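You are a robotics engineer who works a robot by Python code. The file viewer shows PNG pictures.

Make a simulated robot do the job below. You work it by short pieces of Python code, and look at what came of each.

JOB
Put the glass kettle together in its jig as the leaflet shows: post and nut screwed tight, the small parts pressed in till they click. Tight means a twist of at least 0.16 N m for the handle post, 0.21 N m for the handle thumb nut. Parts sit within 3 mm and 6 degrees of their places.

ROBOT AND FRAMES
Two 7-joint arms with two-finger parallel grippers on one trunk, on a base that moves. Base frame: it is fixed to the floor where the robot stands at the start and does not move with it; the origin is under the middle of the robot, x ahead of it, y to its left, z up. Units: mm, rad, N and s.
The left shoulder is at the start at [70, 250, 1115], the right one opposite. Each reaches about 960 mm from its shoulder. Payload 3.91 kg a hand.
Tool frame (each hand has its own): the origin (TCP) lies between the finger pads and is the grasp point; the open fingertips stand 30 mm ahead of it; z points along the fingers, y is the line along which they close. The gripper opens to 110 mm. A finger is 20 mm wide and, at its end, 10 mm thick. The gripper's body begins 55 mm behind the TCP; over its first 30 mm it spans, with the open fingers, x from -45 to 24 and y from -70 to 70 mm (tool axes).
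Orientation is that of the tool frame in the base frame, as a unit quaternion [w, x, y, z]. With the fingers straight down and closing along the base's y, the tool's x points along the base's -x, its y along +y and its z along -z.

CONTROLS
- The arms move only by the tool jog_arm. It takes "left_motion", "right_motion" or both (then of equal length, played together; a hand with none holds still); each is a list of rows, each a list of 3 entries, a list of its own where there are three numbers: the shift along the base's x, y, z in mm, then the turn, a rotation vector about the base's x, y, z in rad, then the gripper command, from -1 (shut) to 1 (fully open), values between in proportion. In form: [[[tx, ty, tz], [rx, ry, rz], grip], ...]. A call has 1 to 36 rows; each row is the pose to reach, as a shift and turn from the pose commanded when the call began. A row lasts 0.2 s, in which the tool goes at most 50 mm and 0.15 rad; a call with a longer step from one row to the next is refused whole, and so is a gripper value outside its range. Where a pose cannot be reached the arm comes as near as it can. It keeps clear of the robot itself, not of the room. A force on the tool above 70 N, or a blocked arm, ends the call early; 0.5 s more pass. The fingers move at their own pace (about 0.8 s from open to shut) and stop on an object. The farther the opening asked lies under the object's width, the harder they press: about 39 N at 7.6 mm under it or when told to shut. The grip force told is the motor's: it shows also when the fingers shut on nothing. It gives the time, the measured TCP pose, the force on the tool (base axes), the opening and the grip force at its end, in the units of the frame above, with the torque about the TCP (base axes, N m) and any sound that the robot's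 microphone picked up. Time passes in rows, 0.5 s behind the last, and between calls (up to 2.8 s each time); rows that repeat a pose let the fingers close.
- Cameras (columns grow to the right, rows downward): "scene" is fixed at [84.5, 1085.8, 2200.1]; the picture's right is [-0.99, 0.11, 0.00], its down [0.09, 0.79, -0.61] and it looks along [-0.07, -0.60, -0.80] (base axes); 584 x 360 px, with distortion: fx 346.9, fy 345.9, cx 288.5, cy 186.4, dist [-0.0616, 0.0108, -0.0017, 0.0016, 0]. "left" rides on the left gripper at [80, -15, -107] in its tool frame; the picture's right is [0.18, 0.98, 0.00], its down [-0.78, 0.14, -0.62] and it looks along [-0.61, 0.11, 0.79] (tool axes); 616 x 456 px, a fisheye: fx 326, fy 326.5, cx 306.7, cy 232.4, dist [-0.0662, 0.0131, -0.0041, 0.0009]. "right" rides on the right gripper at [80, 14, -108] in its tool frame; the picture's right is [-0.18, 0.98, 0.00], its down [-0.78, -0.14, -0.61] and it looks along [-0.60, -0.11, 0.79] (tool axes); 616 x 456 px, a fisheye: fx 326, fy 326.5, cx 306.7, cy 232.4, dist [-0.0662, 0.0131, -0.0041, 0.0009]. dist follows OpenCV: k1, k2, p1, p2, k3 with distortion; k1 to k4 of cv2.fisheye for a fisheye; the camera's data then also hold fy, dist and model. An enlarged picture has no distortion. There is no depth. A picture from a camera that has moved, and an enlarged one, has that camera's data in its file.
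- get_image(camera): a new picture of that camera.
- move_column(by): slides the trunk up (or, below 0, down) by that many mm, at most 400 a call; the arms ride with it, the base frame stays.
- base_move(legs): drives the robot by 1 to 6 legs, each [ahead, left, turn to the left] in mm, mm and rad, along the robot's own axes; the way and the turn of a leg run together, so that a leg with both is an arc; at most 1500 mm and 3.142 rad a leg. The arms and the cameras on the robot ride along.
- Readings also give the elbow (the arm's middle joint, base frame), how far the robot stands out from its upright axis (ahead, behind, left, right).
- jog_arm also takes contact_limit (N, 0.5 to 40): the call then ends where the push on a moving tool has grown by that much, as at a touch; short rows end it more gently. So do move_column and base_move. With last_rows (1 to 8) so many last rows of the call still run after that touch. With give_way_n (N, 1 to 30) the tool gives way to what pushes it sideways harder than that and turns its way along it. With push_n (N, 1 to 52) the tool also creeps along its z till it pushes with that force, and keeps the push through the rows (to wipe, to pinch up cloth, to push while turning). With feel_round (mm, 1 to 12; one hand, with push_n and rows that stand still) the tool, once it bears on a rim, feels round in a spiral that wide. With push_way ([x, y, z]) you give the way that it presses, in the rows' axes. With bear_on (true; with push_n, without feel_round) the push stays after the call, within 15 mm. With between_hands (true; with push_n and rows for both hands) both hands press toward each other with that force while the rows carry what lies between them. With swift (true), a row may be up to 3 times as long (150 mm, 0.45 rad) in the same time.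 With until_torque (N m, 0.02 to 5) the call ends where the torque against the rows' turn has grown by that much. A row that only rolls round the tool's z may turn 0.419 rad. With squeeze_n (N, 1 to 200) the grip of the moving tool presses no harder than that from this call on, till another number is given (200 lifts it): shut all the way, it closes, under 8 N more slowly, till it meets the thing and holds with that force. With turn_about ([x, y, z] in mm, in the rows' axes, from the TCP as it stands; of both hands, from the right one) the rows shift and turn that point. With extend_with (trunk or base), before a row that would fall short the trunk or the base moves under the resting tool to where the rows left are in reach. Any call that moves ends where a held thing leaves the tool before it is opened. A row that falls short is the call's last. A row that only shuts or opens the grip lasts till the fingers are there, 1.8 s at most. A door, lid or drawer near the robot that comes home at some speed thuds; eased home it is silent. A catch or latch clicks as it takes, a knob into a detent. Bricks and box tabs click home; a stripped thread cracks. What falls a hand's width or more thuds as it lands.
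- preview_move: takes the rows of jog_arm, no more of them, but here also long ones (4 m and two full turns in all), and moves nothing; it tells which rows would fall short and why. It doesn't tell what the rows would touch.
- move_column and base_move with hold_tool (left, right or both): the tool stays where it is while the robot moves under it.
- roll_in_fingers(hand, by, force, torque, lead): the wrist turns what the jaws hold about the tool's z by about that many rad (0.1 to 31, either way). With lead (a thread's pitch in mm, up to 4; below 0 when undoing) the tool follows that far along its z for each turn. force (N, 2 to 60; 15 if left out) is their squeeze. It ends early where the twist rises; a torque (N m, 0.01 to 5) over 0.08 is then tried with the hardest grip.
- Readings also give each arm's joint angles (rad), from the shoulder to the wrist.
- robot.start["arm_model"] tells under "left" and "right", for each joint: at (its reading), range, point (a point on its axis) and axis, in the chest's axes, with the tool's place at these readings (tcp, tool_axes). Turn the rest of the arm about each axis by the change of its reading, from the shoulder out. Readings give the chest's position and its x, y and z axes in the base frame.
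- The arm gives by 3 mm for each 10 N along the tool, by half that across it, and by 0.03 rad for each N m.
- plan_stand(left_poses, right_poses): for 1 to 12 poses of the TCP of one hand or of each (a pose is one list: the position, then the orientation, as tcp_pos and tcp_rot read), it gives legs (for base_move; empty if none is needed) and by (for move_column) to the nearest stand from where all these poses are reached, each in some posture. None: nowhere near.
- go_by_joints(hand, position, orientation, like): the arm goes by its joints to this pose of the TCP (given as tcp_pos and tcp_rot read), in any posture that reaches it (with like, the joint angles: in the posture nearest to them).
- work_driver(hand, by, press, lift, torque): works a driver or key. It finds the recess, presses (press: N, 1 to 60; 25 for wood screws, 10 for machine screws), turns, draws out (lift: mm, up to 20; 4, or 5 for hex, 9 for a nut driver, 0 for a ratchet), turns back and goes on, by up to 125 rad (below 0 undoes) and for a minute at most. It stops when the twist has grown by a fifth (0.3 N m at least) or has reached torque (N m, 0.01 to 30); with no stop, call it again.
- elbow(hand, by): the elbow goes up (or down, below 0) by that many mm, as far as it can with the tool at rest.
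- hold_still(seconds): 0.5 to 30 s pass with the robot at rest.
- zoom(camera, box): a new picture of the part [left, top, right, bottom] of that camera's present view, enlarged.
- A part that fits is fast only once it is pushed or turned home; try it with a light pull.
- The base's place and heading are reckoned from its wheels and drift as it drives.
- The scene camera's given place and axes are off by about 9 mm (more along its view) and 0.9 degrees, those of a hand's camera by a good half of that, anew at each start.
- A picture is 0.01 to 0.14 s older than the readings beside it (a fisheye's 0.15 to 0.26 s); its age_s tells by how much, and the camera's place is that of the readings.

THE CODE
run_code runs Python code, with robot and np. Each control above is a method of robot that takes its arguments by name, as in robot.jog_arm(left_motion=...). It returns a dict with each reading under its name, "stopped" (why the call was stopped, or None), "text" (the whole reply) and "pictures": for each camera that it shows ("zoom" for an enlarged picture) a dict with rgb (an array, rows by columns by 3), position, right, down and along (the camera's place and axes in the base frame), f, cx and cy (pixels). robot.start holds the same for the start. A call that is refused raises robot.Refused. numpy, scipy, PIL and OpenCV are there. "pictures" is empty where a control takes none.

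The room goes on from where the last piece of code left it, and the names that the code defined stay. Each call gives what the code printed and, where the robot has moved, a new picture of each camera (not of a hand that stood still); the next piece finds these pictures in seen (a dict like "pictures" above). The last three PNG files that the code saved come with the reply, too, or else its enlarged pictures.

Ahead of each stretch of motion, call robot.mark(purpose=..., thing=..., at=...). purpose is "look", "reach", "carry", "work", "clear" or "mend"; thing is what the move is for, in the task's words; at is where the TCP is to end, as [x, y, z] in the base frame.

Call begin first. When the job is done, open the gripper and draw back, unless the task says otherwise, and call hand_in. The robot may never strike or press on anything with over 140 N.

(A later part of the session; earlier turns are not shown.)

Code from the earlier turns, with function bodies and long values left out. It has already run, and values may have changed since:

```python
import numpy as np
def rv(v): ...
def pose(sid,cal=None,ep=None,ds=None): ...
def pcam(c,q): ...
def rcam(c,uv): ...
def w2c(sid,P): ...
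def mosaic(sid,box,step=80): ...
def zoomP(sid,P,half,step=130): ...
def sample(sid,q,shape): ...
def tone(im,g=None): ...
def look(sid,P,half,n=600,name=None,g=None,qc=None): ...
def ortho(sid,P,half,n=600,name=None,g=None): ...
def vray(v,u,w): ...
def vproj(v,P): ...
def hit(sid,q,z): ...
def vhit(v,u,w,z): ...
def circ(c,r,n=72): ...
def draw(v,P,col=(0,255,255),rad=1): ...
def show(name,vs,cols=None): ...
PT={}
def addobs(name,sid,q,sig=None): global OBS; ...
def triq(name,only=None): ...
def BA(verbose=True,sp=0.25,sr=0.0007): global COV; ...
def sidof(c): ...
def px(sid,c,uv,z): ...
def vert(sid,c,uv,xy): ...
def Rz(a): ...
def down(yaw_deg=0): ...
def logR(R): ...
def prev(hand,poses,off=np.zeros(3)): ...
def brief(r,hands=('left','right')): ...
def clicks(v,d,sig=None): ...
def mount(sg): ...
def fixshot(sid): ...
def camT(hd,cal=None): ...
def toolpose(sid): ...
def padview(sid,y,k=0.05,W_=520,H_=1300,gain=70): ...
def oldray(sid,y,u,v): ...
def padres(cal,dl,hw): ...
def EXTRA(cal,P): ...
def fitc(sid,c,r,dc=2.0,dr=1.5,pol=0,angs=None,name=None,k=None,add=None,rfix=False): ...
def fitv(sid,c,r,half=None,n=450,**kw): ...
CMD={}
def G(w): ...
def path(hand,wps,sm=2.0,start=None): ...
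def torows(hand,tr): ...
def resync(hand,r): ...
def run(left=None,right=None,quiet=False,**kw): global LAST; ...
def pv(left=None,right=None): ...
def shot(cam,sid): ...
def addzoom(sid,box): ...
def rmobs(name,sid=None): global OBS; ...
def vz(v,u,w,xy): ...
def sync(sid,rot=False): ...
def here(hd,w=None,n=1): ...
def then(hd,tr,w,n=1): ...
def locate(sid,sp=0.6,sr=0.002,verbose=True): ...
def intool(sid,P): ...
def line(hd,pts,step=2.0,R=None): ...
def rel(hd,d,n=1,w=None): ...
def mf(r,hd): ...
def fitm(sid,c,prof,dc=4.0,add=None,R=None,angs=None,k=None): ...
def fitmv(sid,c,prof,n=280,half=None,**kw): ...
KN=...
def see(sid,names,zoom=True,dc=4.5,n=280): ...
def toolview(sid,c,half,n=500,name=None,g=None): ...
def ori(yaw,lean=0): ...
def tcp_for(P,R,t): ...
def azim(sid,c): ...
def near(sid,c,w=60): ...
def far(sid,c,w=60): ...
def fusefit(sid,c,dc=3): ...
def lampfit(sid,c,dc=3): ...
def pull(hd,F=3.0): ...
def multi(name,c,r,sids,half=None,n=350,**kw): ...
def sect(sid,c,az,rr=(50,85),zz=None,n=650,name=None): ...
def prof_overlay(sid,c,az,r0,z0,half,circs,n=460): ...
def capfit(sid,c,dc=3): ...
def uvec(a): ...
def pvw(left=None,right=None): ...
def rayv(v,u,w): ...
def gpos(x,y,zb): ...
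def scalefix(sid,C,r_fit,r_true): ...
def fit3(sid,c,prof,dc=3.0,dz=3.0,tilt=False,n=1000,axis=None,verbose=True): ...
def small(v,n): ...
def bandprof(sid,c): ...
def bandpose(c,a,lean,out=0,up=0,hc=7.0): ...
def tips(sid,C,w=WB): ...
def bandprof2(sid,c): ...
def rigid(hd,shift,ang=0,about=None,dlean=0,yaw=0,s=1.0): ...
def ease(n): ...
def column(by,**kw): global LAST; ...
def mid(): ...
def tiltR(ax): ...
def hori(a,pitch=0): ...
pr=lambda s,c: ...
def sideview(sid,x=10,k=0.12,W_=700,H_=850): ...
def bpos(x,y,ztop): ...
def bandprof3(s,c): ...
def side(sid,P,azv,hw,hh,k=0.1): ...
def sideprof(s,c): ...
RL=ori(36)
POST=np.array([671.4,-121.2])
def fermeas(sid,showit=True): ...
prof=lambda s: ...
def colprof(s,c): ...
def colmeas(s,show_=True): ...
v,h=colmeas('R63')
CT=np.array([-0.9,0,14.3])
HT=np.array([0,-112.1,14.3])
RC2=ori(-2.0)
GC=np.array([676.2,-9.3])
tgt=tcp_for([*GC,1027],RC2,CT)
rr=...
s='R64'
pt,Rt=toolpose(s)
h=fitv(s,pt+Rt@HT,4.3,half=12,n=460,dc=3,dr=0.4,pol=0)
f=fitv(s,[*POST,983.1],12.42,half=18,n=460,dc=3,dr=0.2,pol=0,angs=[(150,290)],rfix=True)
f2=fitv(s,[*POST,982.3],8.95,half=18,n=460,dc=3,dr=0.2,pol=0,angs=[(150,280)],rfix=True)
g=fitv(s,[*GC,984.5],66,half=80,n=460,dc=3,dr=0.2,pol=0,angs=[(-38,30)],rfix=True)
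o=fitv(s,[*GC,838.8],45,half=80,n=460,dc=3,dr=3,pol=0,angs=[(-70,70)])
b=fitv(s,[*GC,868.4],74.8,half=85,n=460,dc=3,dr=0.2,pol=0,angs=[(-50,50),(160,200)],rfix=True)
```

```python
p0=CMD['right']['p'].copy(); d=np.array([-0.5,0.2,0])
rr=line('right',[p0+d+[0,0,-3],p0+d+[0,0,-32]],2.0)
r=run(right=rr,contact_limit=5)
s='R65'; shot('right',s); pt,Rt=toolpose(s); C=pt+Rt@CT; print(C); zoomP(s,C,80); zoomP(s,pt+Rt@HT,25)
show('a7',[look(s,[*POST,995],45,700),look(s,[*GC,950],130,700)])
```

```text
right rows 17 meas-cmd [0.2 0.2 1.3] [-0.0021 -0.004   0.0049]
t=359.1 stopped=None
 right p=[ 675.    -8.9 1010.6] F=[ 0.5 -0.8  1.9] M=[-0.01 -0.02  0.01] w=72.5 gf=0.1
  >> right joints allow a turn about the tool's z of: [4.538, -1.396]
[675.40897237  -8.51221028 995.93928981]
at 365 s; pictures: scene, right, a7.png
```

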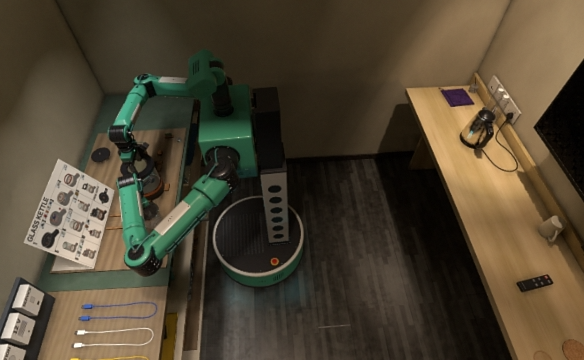

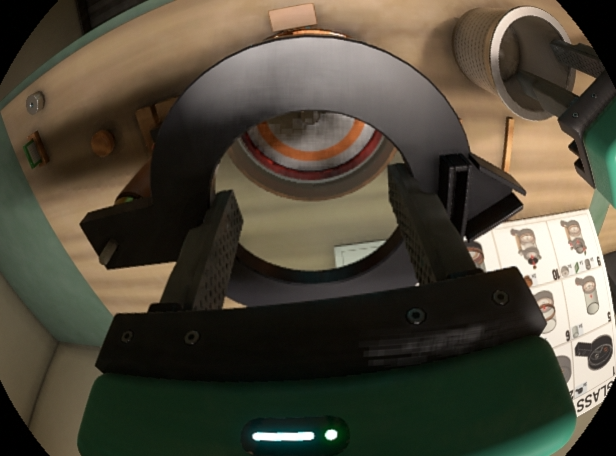

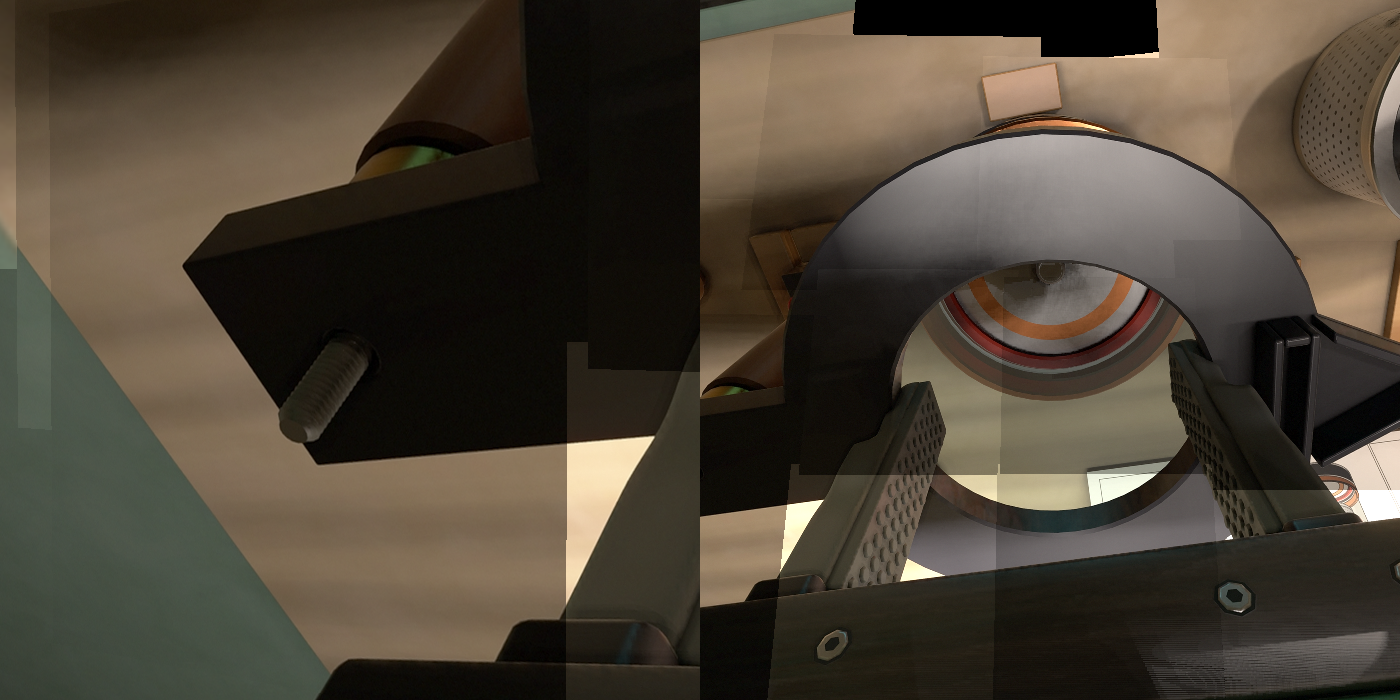

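```python
s='R65'
zoomP(s,[679,55,1005],40)
show('a7',[ortho(s,[679,55,1010],35,700,g=1.5),ortho('R56',[611,-367,845],35,700,g=1.2)])
show('a8',[side('R56',[611,-365,828],-92.2,35,25),look(s,[679,55,1005],35,500,g=1.5)])
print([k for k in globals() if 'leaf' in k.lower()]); import os; print([f for f in os.listdir('.') if 'leaf' in f.lower() or 'lf' in f.lower()], os.getcwd())
```

```text
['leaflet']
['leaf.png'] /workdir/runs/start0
at 368 s; pictures: a7.png, a8.png
```

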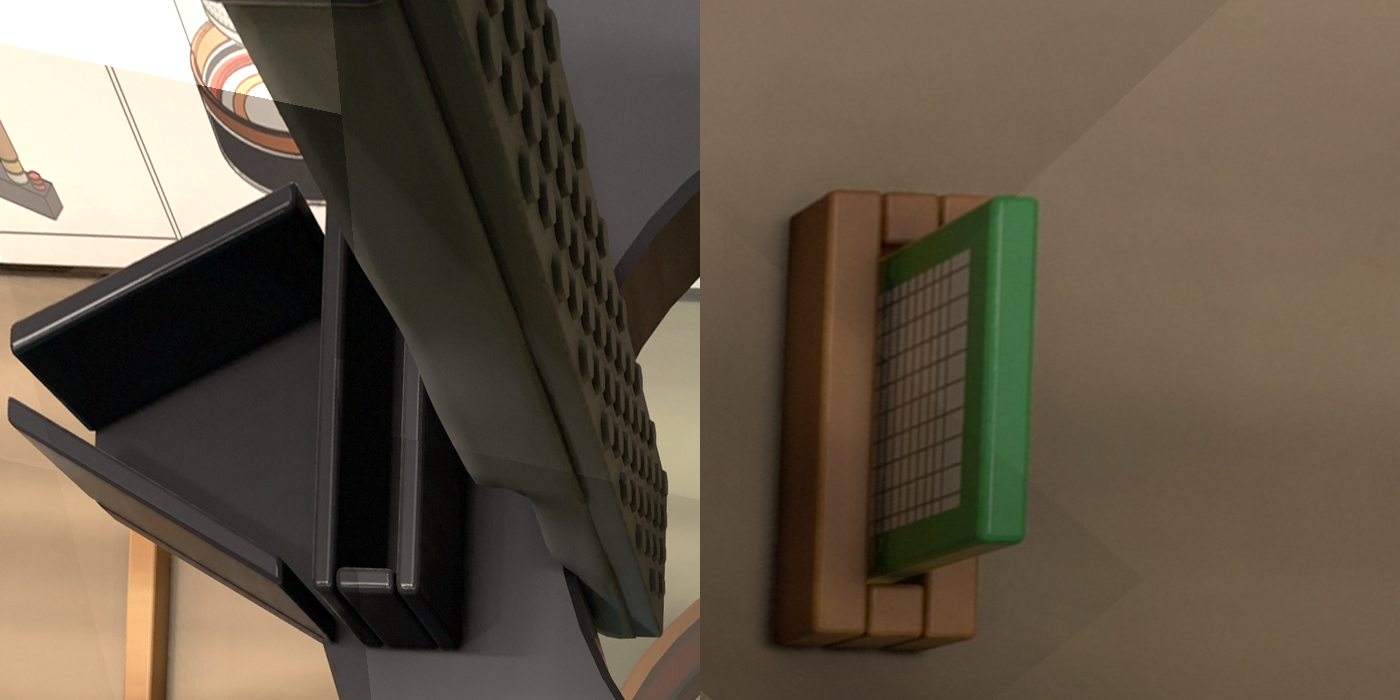

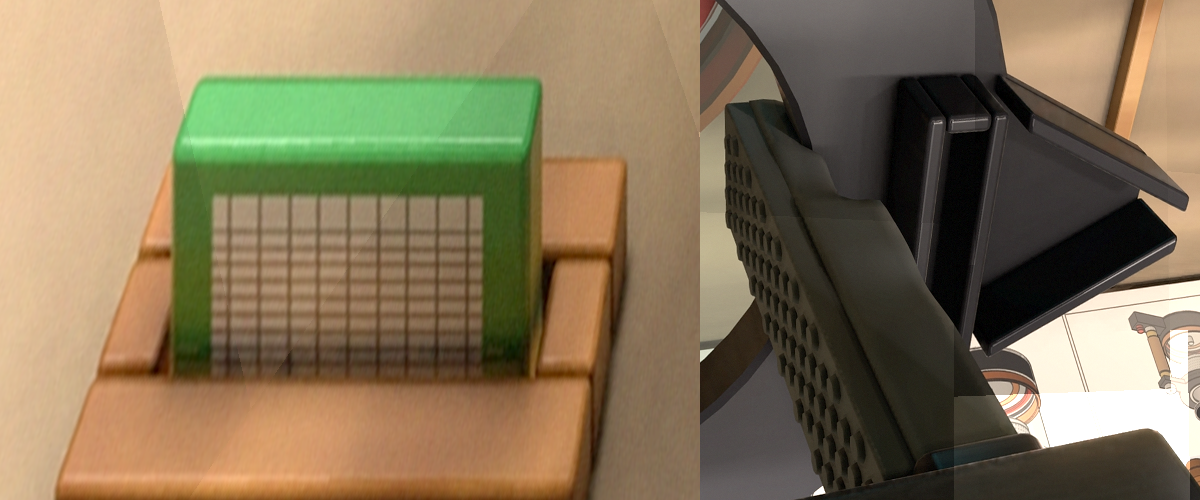

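View /workdir/runs/start0/leaf.png

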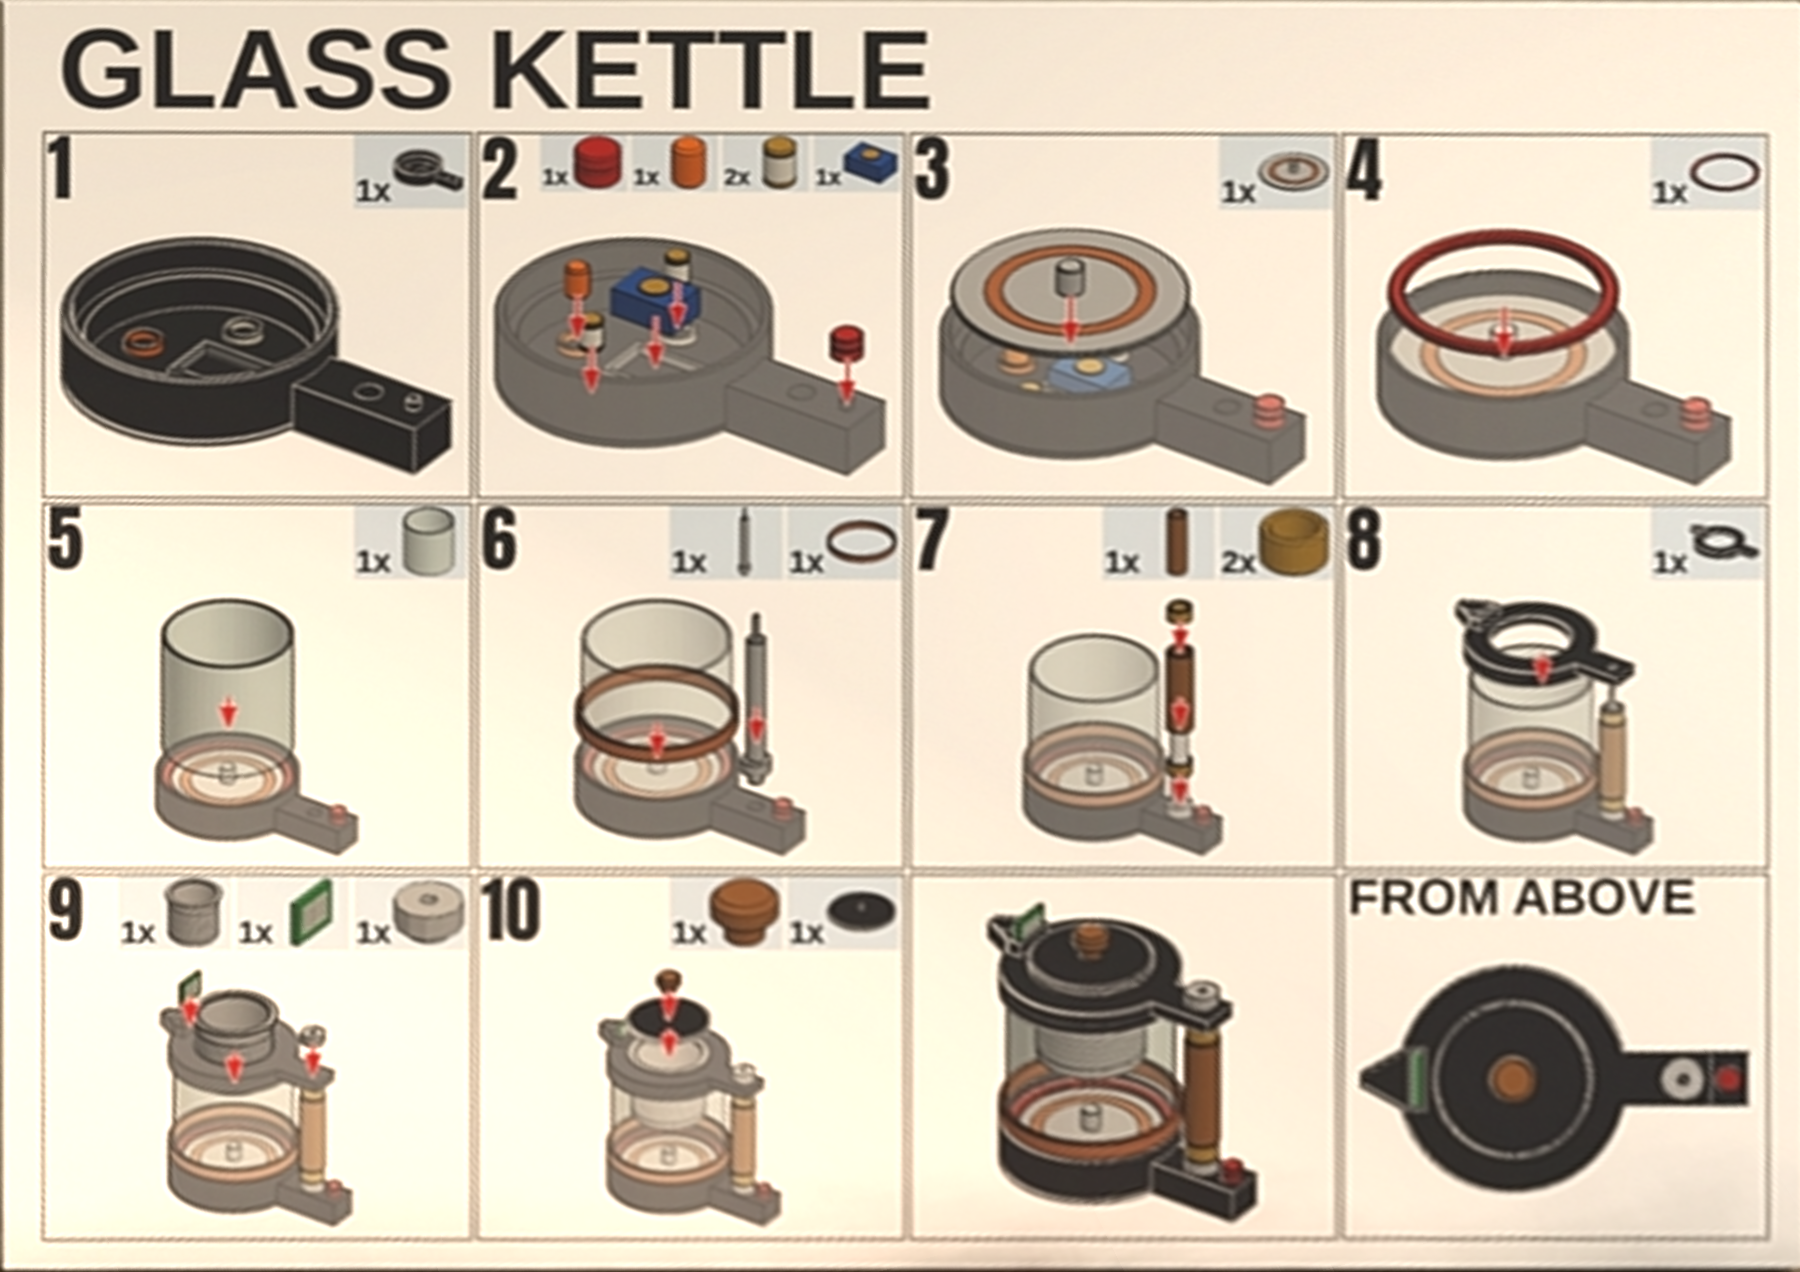

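```python
s='R65'
zoomP(s,[885,130,860],120)
show('a8',[look(s,[885,150,865],170,1000)])
```

```text
at 372 s; pictures: a8.png
```

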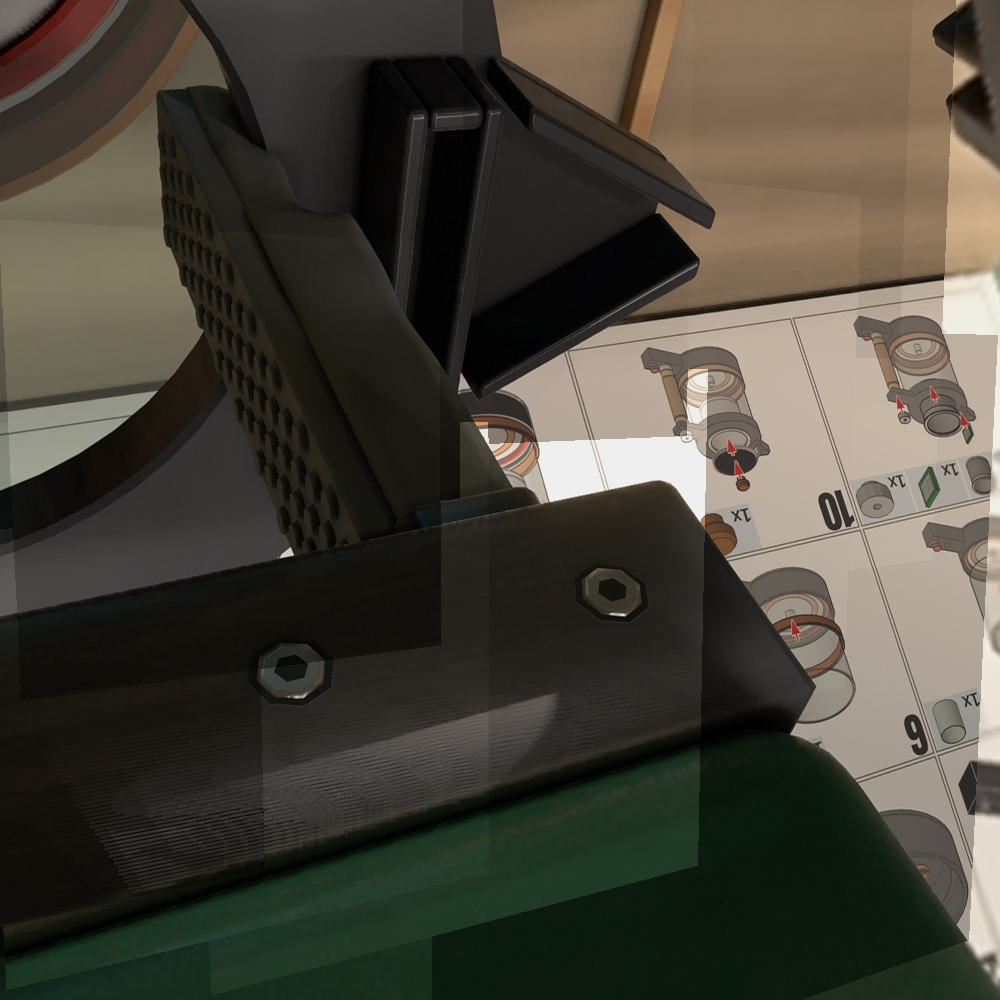

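```python
s='L49'; shot('left',s); zoomP(s,[636.6,184,895],55)
def basprof(s,c): return [(50.3,0,0,near(s,c,105)),(42.3,0,0,near(s,c,100)),(43.0,0,0,far(s,c,22))]
o=fitv(s,[636.6,184,895.5],50.3,n=700,dc=4,dr=1.5,pol=0,angs=near(s,[636.6,184,895],105)+far(s,[636.6,184,895],25))
b=fitv(s,[636.6,184,895.5],42.3,n=700,dc=4,dr=1.5,pol=0,angs=near(s,[636.6,184,895],105)+far(s,[636.6,184,895],25))
print(toolpose(s)[0],intool(s,o['C']))
show('a7',[o,b])
```

```text
L49 [636.76 184.8  895.5 ] r 50.51
L49 [636.78 184.81 895.5 ] r 42.99
[636.8346675  189.1345425  924.54785707] [ 2.45862966 -3.2871975  29.08128161]
at 377 s; pictures: a7.png
```

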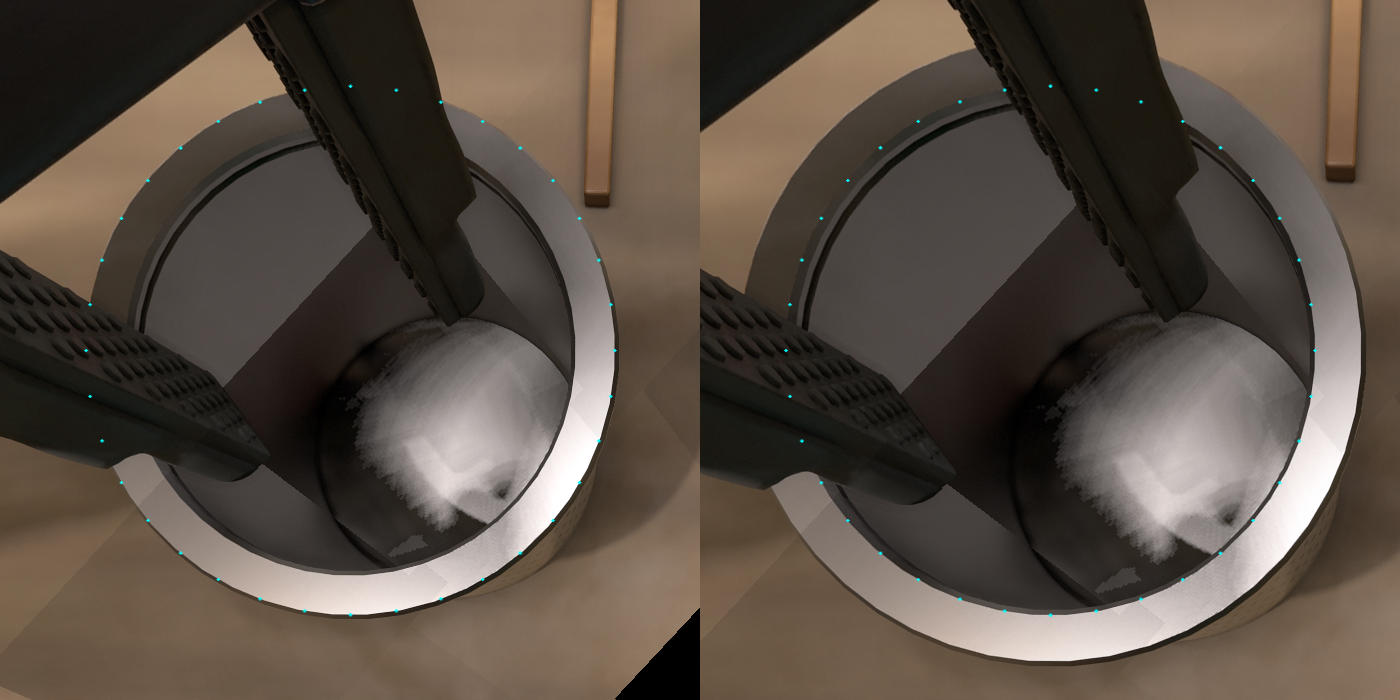

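```python
print(sync('L49'),sync('R65'))
robot.mark(purpose="clear",thing="top collar",at=[676,-9,1055])
p0=CMD['right']['p'].copy()
r=run(right=[(p0+[0,0,1.0],CMD['right']['R'],G(56))])
p0=CMD['right']['p'].copy(); RFi=ori(-2.0)
robot.mark(purpose="reach",thing="green filter (right) and steel basket (left)",at=[609,-362.8,885])
rr=path('right',[(p0+[0,0,52],None,50,15),([612,-170,1060],RFi,30,45),([609.3,-345,935],RFi,22,42),([609.3,-362.8,905],RFi,22,22),([609.3,-362.8,882],RFi,22,12)])
pl=CMD['left']['p'].copy()
ll=path('left',[(pl+[0,-4.1,-10],None,46,4),(pl+[0,-4.1,-21],None,54,4)])
if pv(left=ll,right=rr):
    r=run(left=ll,right=rr); print(r['right_joint angles'],r['right_elbow'],r['chest position'])
    s='R66'; shot('right',s); zoomP(s,[609,-363,835],30); zoomP(s,PT['nut'],20); shot('left','L50'); zoomP('L50',[636.6,184,895],55)
    o=fitv('L50',[636.6,184,895.5],50.5,n=700,dc=4,dr=1.0,pol=0,angs=near('L50',[636.6,184,895],105)+far('L50',[636.6,184,895],25)); print(toolpose('L50')[0],intool('L50',o['C']))
    show('a7',[ortho(s,[609,-363,845],35,700),o])
```

```text
[-0.77  1.42 -0.55] [-0.35  0.61  0.94]
right rows 1 meas-cmd [-0.  -2.1 -3. ] [-0.0041 -0.0039  0.0029]
t=378.9 stopped=None
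 right p=[ 674.4  -10.6 1008.2] F=[-0.2 -0.4 -0.6] M=[0.02 0.03 0.  ] w=56.3 gf=0.1
  >> right joints allow a turn about the tool's z of: [4.538, -1.396]
preview 19 rows: every row is in reach
left rows 19 meas-cmd [ 0.5 -2.3  0.6] [-0.0095  0.0032  0.0019]
right rows 19 meas-cmd [0.4 0.2 1.1] [ 0.0019 -0.004   0.0029]
t=383.8 stopped=None
 left p=[637.3 182.7 904.1] F=[-0.2  0.1 -0.8] M=[-0.01  0.03  0.02] w=53.5 gf=0.1
 right p=[ 609.7 -362.6  883.1] F=[-0.5  0.8  0.5] M=[-0.02 -0.04  0.04] w=22.2 gf=0.2
  >> left joints allow a turn about the tool's z of: [1.745, -4.189] | right joints allow a turn about the tool's z of: [5.236, -0.698]
[1.197, 1.304, -1.475, 2.171, -1.806, 1.403, -2.229] [361.2, -632.2, 1135.6] [177.1, -1.6, 1182.0]
L50 [636.7  184.21 895.5 ] r 50.44
[637.57171937 183.08807167 903.50854127] [-0.0362185   1.47304206  7.99936262]
at 384 s; pictures: scene, right, left, a7.png
```

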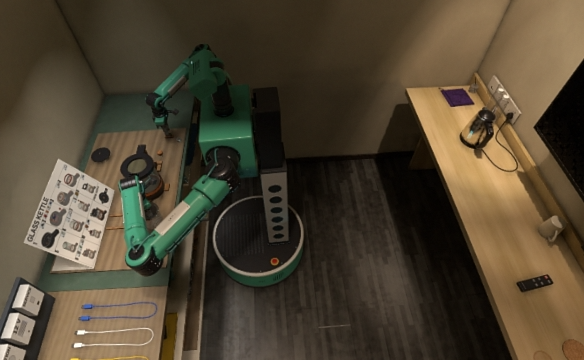

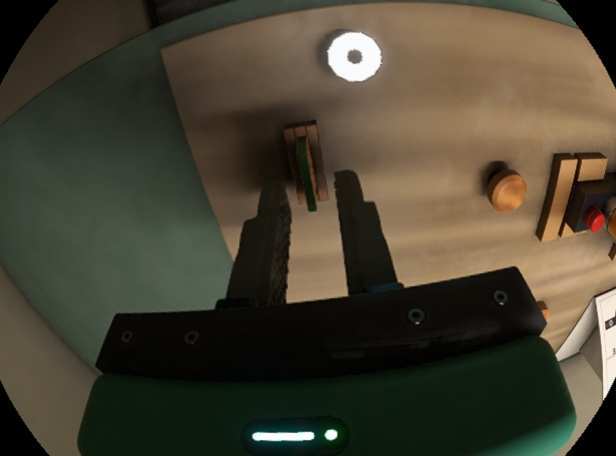

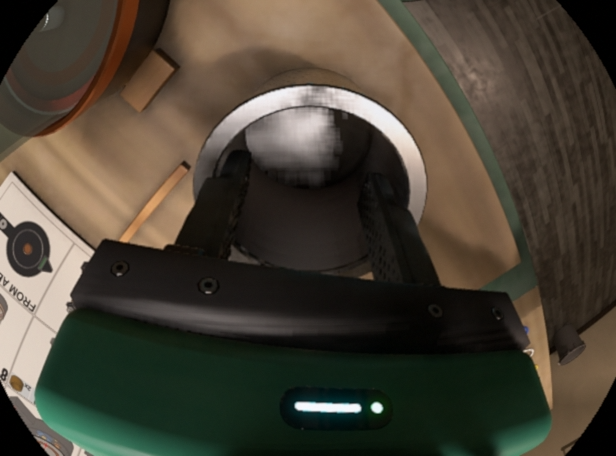

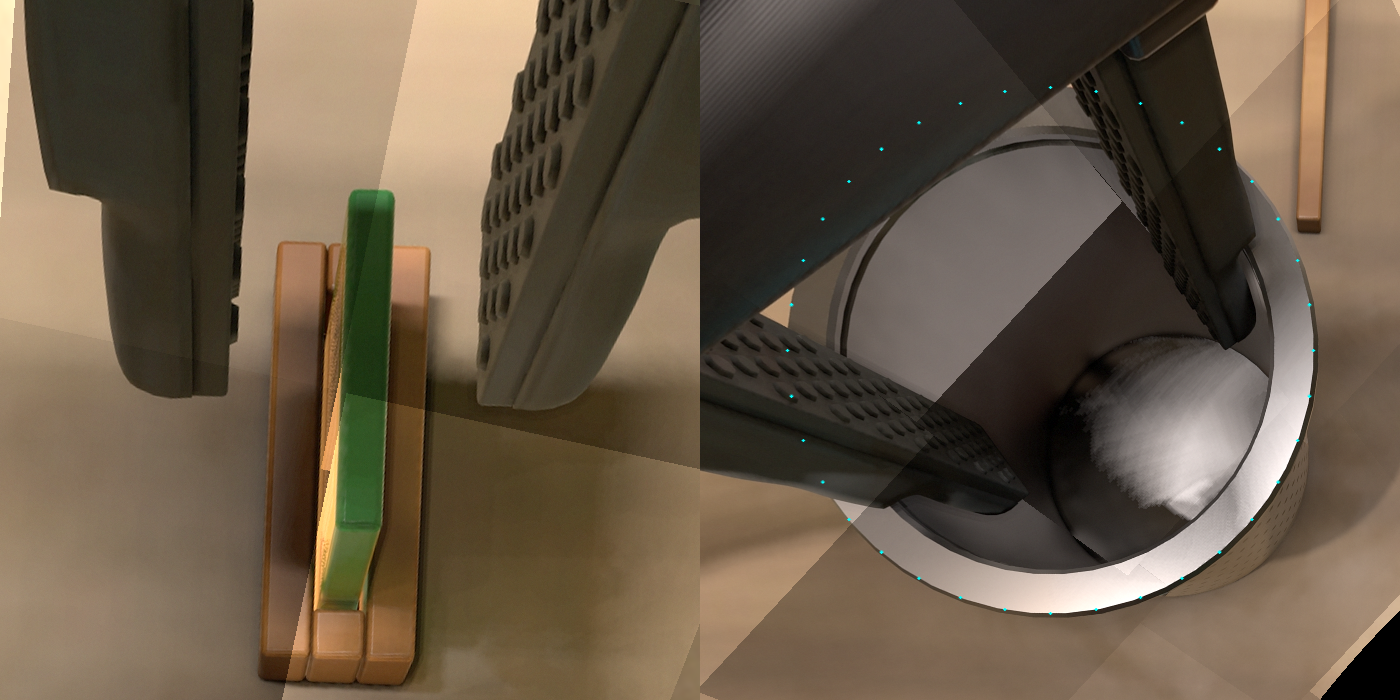

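```python
s='R66'; zoomP(s,PT['knob'],22)
PT['knobT']=np.array([647.0,-238.7,829.1]); KN['knobT']=[(11.5,0,0),(15,-3.3,0)]
vs=see(s,['nut','knobT'],n=340); locate(s,sp=3)
va=ortho('R66',[609,-363,845],35,700); vb=ortho('R56',[611,-367,845],35,700)
show('a7',[va,vb])
show('a6',vs)
```

```text
nut [1.09 1.69 0.  ]  knobT [2.03 3.79 0.  ]
R66 ds [-0.6849 -1.422  -2.4047 -0.0001  0.0002 -0.0035] {'nut': 0.16, 'knobT': 0.21} tool [ 609.07 -364.53  879.51] tilt [ 0.002  -0.0011  0.0005]
at 384 s; pictures: a7.png, a6.png
```

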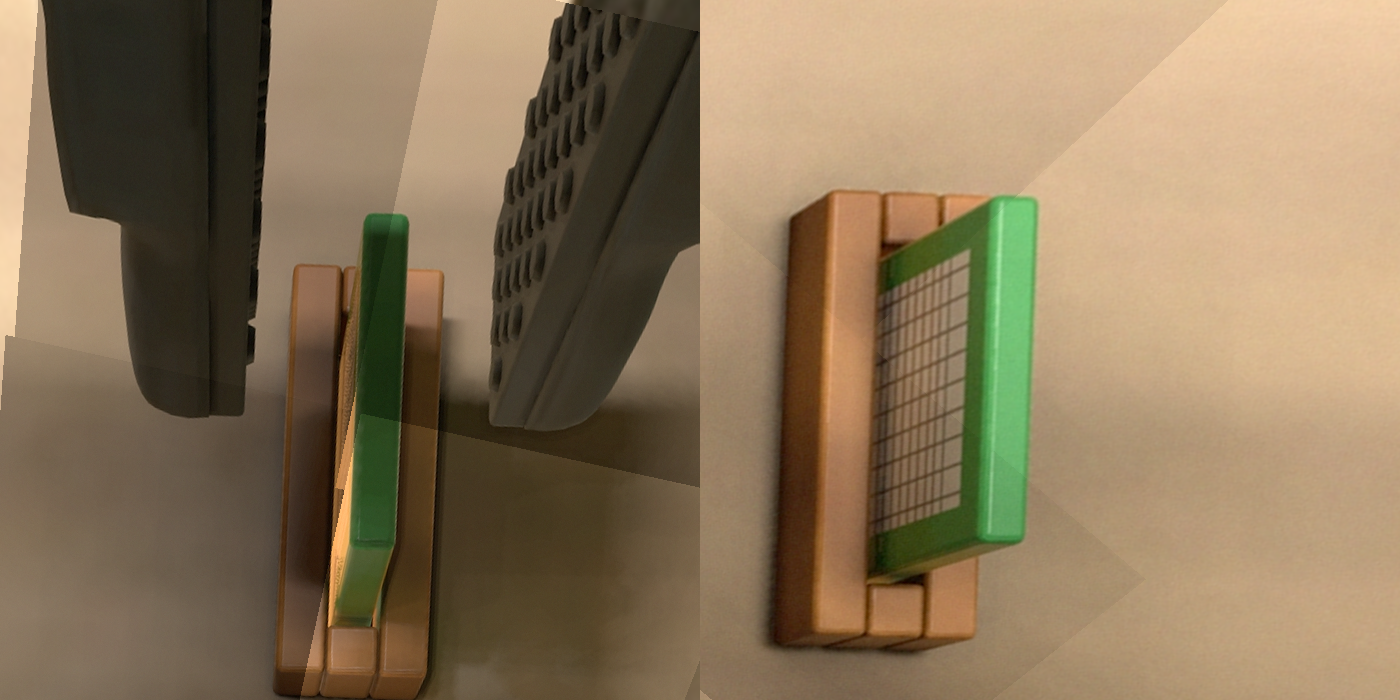

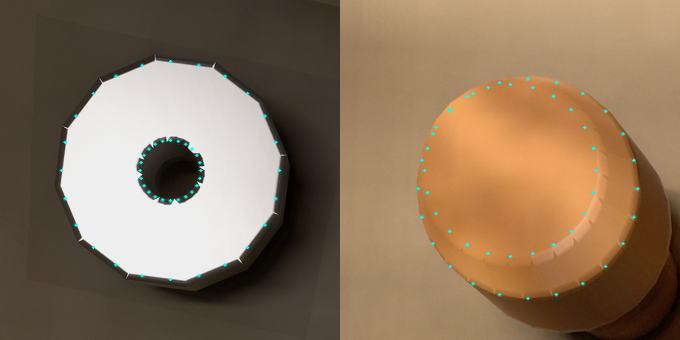

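```python
addobs('filF','R66',vray(va,386.5,214)); addobs('filF','R56',vray(vb,314,197.5))
addobs('filN','R66',vray(va,373,545)); addobs('filN','R56',vray(vb,301,542))
A,ea=triq('filF'); B,eb=triq('filN'); print(A,ea,B,eb,np.linalg.norm(A-B),(A+B)/2,np.degrees(np.arctan2(*(A-B)[1::-1])))
print(intool('R66',(A+B)/2))
# holder's top: near end block
addobs('hN','R66',vray(va,352,628)); addobs('hN','R56',vray(vb,196,586)); print(triq('hN'))
```

```text
[ 628.60439811 -367.94160066  836.68290268] {'R66': 0.44, 'R56': 0.44} [ 592.94678071 -366.28554702  837.53106952] {'R66': 0.26, 'R56': 0.26} 35.706128034699624 [ 610.77558941 -367.11357384  837.1069861 ] -2.6590882382856753
[-1.75214798 -2.61210069 42.40451695]
(array([ 591.58739113, -366.10103184,  817.70769608]), {'R66': 0.38, 'R56': 0.38})
at 384 s; pictures: none, as the robot has not moved
```

```python
print(sync('R66'),sync('L50'))
FIL=np.array([610.8,-367.1,837.1])
p0=CMD['right']['p'].copy()
rr=path('right',[([610.7,-366.9,868],None,18,6),([610.7,-366.9,855.6],None,16,5)])
pl=CMD['left']['p'].copy()
ll=[(pl+[-0.4,0.5,0],CMD['left']['R'],G(60))]+[(pl+[-0.6,0.8,0],CMD['left']['R'],G(75))]
r=run(left=ll,right=rr)
s='R67'; shot('right',s); zoomP(s,FIL,30); pt,Rt=toolpose(s); print(pt)
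va=ortho(s,FIL,30,600); draw(va,[pt+Rt@[x,0,pt[2]-FIL[2]] for x in(-18,-9,0,9,18)],rad=2)
show('a7',[va])
```

```text
[-0.23 -1.73 -2.49] [ 0.74 -1.95 -0.04]
left rows 7 meas-cmd [-0.7  0.6 -0.2] [-0.0107  0.0007  0.0019]
right rows 7 meas-cmd [1.4 1.  1.4] [ 0.0019 -0.004   0.0029]
t=385.8 stopped=None
 left p=[636.3 184.5 903.3] F=[ 0.6 -0.2  1.6] M=[-0.07 -0.05  0.02] w=62.9 gf=0.1
 right p=[ 612.1 -365.9  857. ] F=[-0.5 -0.1  0.9] M=[-0.02 -0.02  0.03] w=16.4 gf=0.0
  >> left joints allow a turn about the tool's z of: [1.745, -4.189] | right joints allow a turn about the tool's z of: [5.236, -0.698]
[ 610.62315562 -365.9529376   856.91427095]
at 388 s; pictures: scene, right, left, a7.png
```

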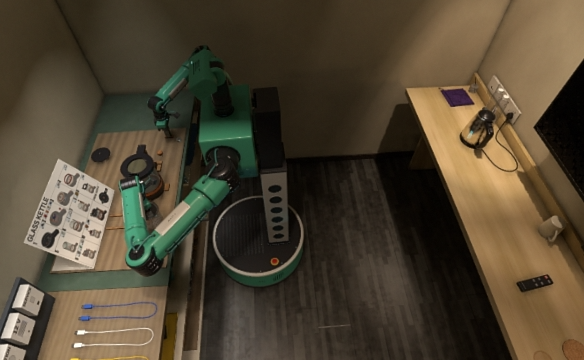

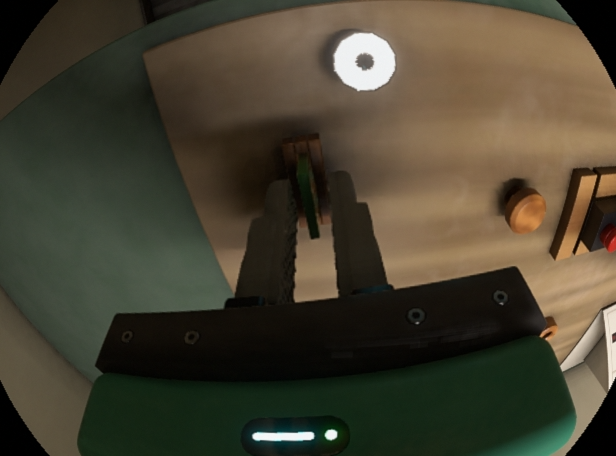

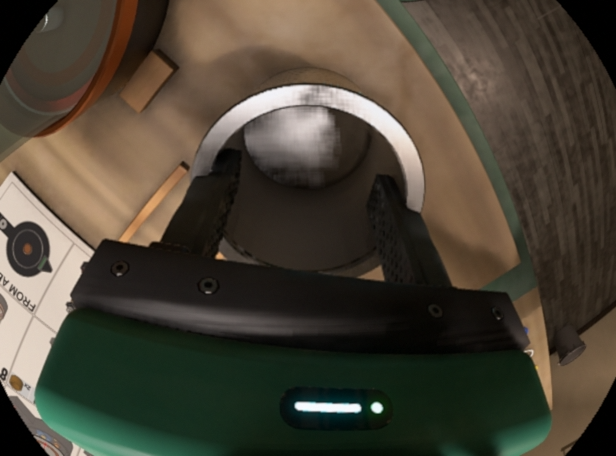

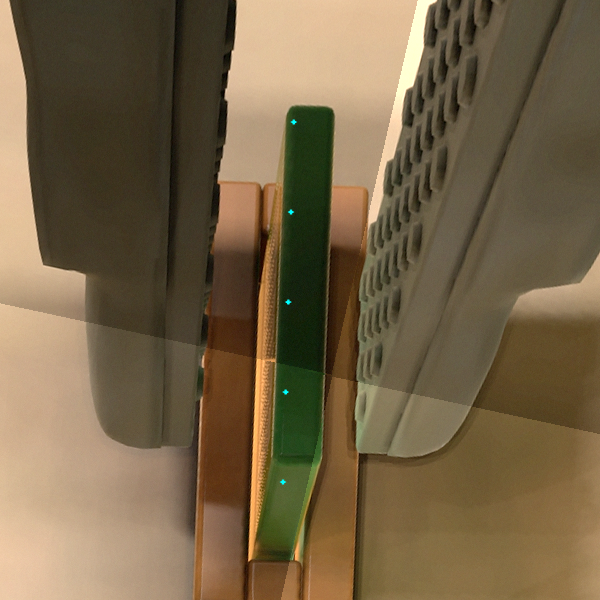

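```python
print(sync('R67'))
p0=CMD['right']['p'].copy(); RFi2=ori(-2.5); pt_=p0+[1.9,-1.4,-1.7]
rr=[(pt_,RFi2,G(14))]*3+[(pt_,RFi2,-1.0)]*3
robot.mark(purpose="carry",thing="steel basket",at=[676.2,-9.3,1005])
pl=CMD['left']['p'].copy()
ll=path('left',[(pl+[0,0,28],None,None,7)])
r=run(left=ll,right=rr,squeeze_n=200)
s='L51'; shot('left',s); pt,Rt=toolpose(s); C=pt+Rt@[0,0,8]; zoomP(s,C,55)
o=fitv(s,C,50.5,n=600,dc=3,dr=1.0,pol=0,angs=near(s,C,100)+far(s,C,25)); print(intool(s,o['C']))
s='R68'; shot('right',s); zoomP(s,FIL,30); pt,Rt=toolpose(s); print(pt)
va=ortho(s,FIL,30,600); draw(va,[pt+Rt@[x,0,pt[2]-FIL[2]] for x in(-18,-9,0,9,18)],rad=2)
show('a7',[va,o])
```

```text
[-0.08  0.95  1.31]
left rows 7 meas-cmd [-1.4  0.9  0.1] [-0.0095  0.0032  0.0019]
right rows 7 meas-cmd [-1.2 -0.4  1.5] [ 0.0017 -0.012  -0.0024]
t=390.6 stopped=None
 left p=[635.6 184.8 931.6] F=[ 1.   1.6 -0.4] M=[-0.01  0.02  0.  ] w=62.9 gf=0.0
 right p=[ 611.3 -367.8  856.7] F=[ 1.1 -0.6  0.6] M=[-0.02 -0.04  0.  ] w=3.7 gf=38.7
  >> left joints allow a turn about the tool's z of: [1.745, -4.189] | right joints allow a turn about the tool's z of: [5.236, -0.698]
L51 [636.15 184.14 923.65] r 50.62
[-0.13084155  0.14828239  7.99796335]
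[ 611.59782718 -367.14233976  856.28477654]
at 399 s; pictures: scene, right, left, a7.png
```

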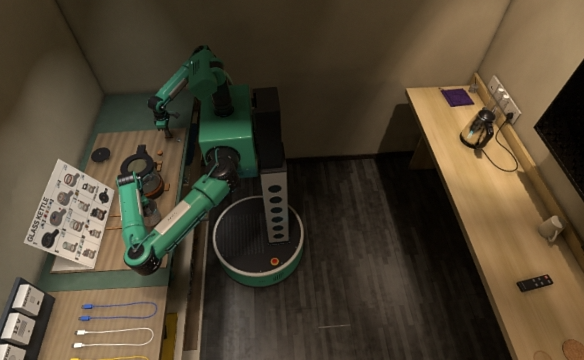

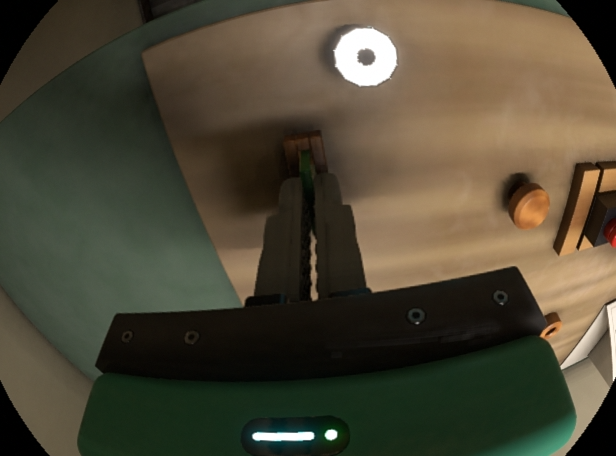

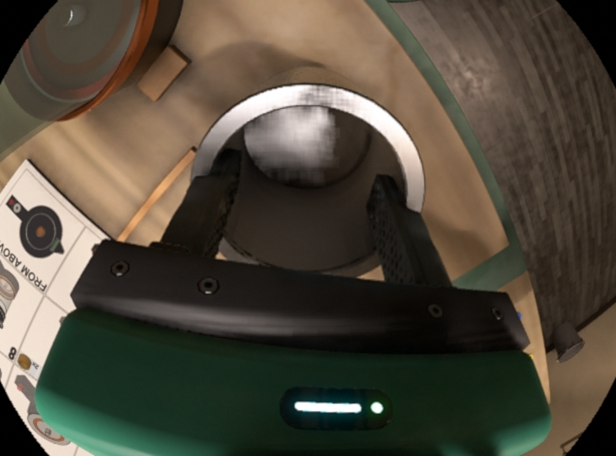

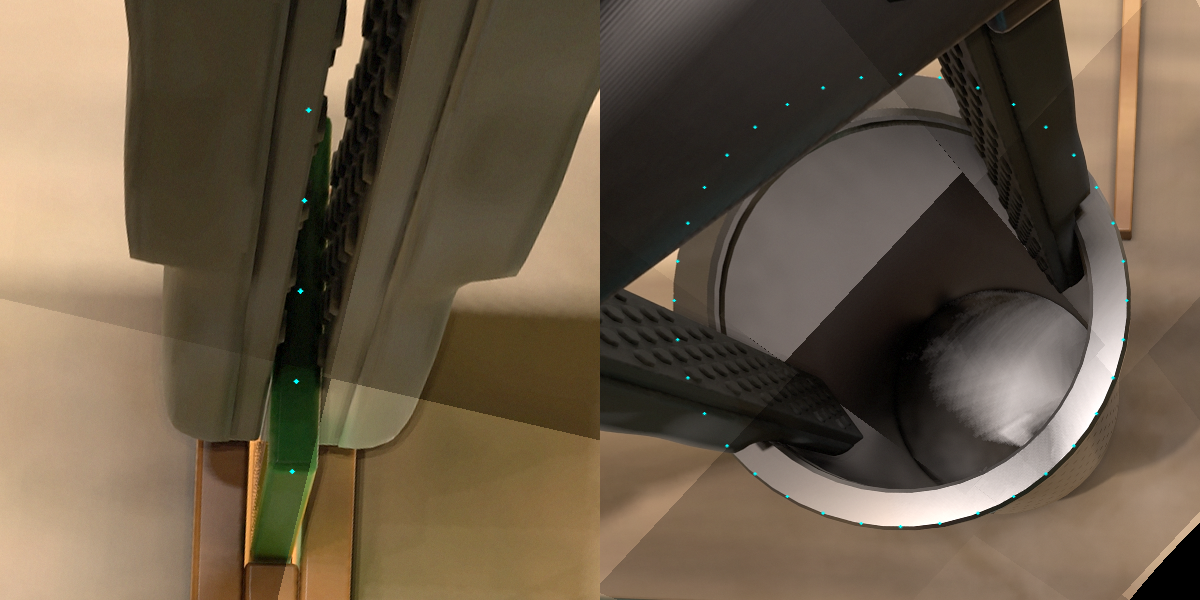

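```python
print(sync('L51'))
BT=np.array([0,0.1,8.0])
ll=path('left',[([641,165,1085],None,None,28),([657,90,1122],None,None,28),([673,8,1118],None,None,26),([*GC,1099],None,None,10)],sm=2.5)
if pv(left=ll):
    r=run(left=ll); print(r['left_joint angles'],r['left_elbow'],r['chest position'])
    s='L52'; shot('left',s); pt,Rt=toolpose(s); C=pt+Rt@BT; zoomP(s,C,55); zoomP(s,[*GC,996],80); zoomP(s,[*POST,1000],20); zoomP(s,[679,55,1005],30)
    show('a7',[ortho(s,[*GC,996],130,900,g=1.3)])
```

```text
[-0.81  0.13  0.14]
preview 17 rows: every row is in reach
left rows 17 meas-cmd [ 0.5  0.  -1.2] [-0.0095  0.0032  0.0019]
t=404.5 stopped=None
 left p=[ 676.7   -9.3 1097.8] F=[-0.4 -0.3 -0.7] M=[-0.01  0.    0.  ] w=62.9 gf=0.0
  >> left joints allow a turn about the tool's z of: [1.92, -4.712]
[1.709, 0.325, -1.442, 1.798, -1.403, 1.7, -1.016] [626.3, 356.9, 1234.4] [179.0, -2.6, 1180.2]
at 413 s; pictures: scene, left, a7.png
```

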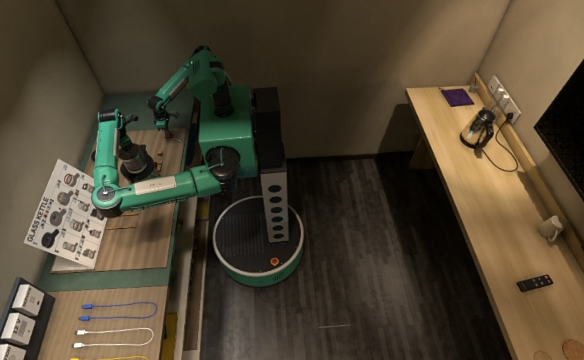

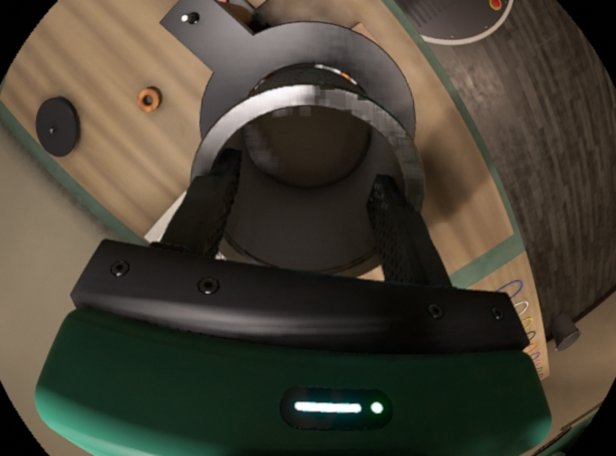

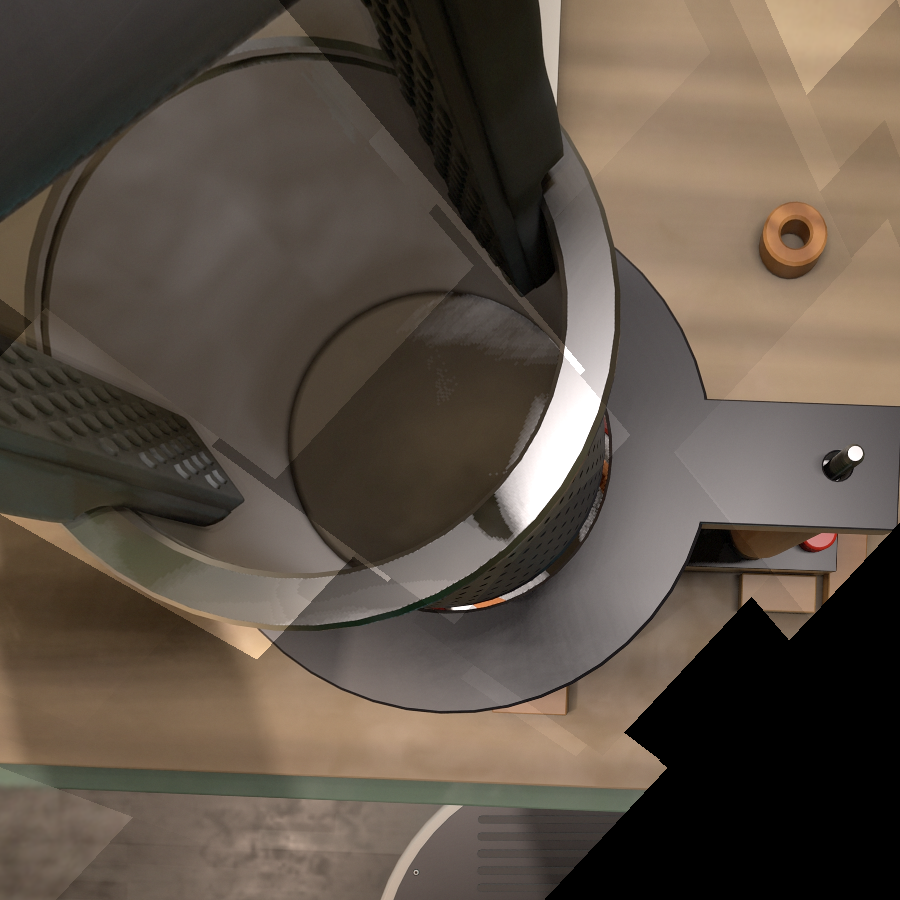

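```python
s='L52'; pt,Rt=toolpose(s); C=pt+Rt@BT; print(pt,C,logR(Rt@RL.T))
c1=fitv(s,[*GC,996],75.2,half=85,n=460,dc=3,dr=0.6,pol=0,angs=[(140,250),(285,315)])
o=fitv(s,C,50.5,n=460,dc=3,dr=0.6,pol=0,angs=near(s,C,100)+far(s,C,25)); print(intool(s,o['C']))
b=fitv(s,C-[0,0,84],40,n=460,dc=4,dr=3,pol=0,angs=far(s,C,90)); print(intool(s,b['C']))
b2=fitv(s,C-[0,0,86],44,n=460,dc=4,dr=0.1,pol=0,angs=near(s,C,35),rfix=True); print(intool(s,b2['C']))
st=fitv(s,[*POST,1010],2,half=8,n=460,dc=3,dr=0.3,pol=-1); th=fitv(s,[*POST,996],4.3,half=8,n=460,dc=3,dr=0.3,pol=1,angs=[(60,240)])
show('a7',[c1,o,b,b2,st,th],3)
```

```text
[ 676.15870117   -9.28335731 1098.3427943 ] [ 676.07535171   -9.29083212 1090.34260699] [-0.0110328   0.00306406  0.0015778 ]
L52 [675.87  -9.37 996.  ] r 75.63
L52 [ 676.2    -9.15 1090.34] r 50.60
[-0.18131387  0.1418388   7.99807584]
L52 [ 675.76   -9.   1006.34] r 41.71
[-0.67023098  1.11426772 91.99227562]
L52 [ 673.79  -11.47 1004.34] r 44.00
[ 2.35821931  0.30209826 94.02535231]
L52 [ 672.02 -122.06 1010.  ] r 2.05
L52 [ 671.78 -121.22  996.  ] r 4.64
at 413 s; pictures: a7.png
```

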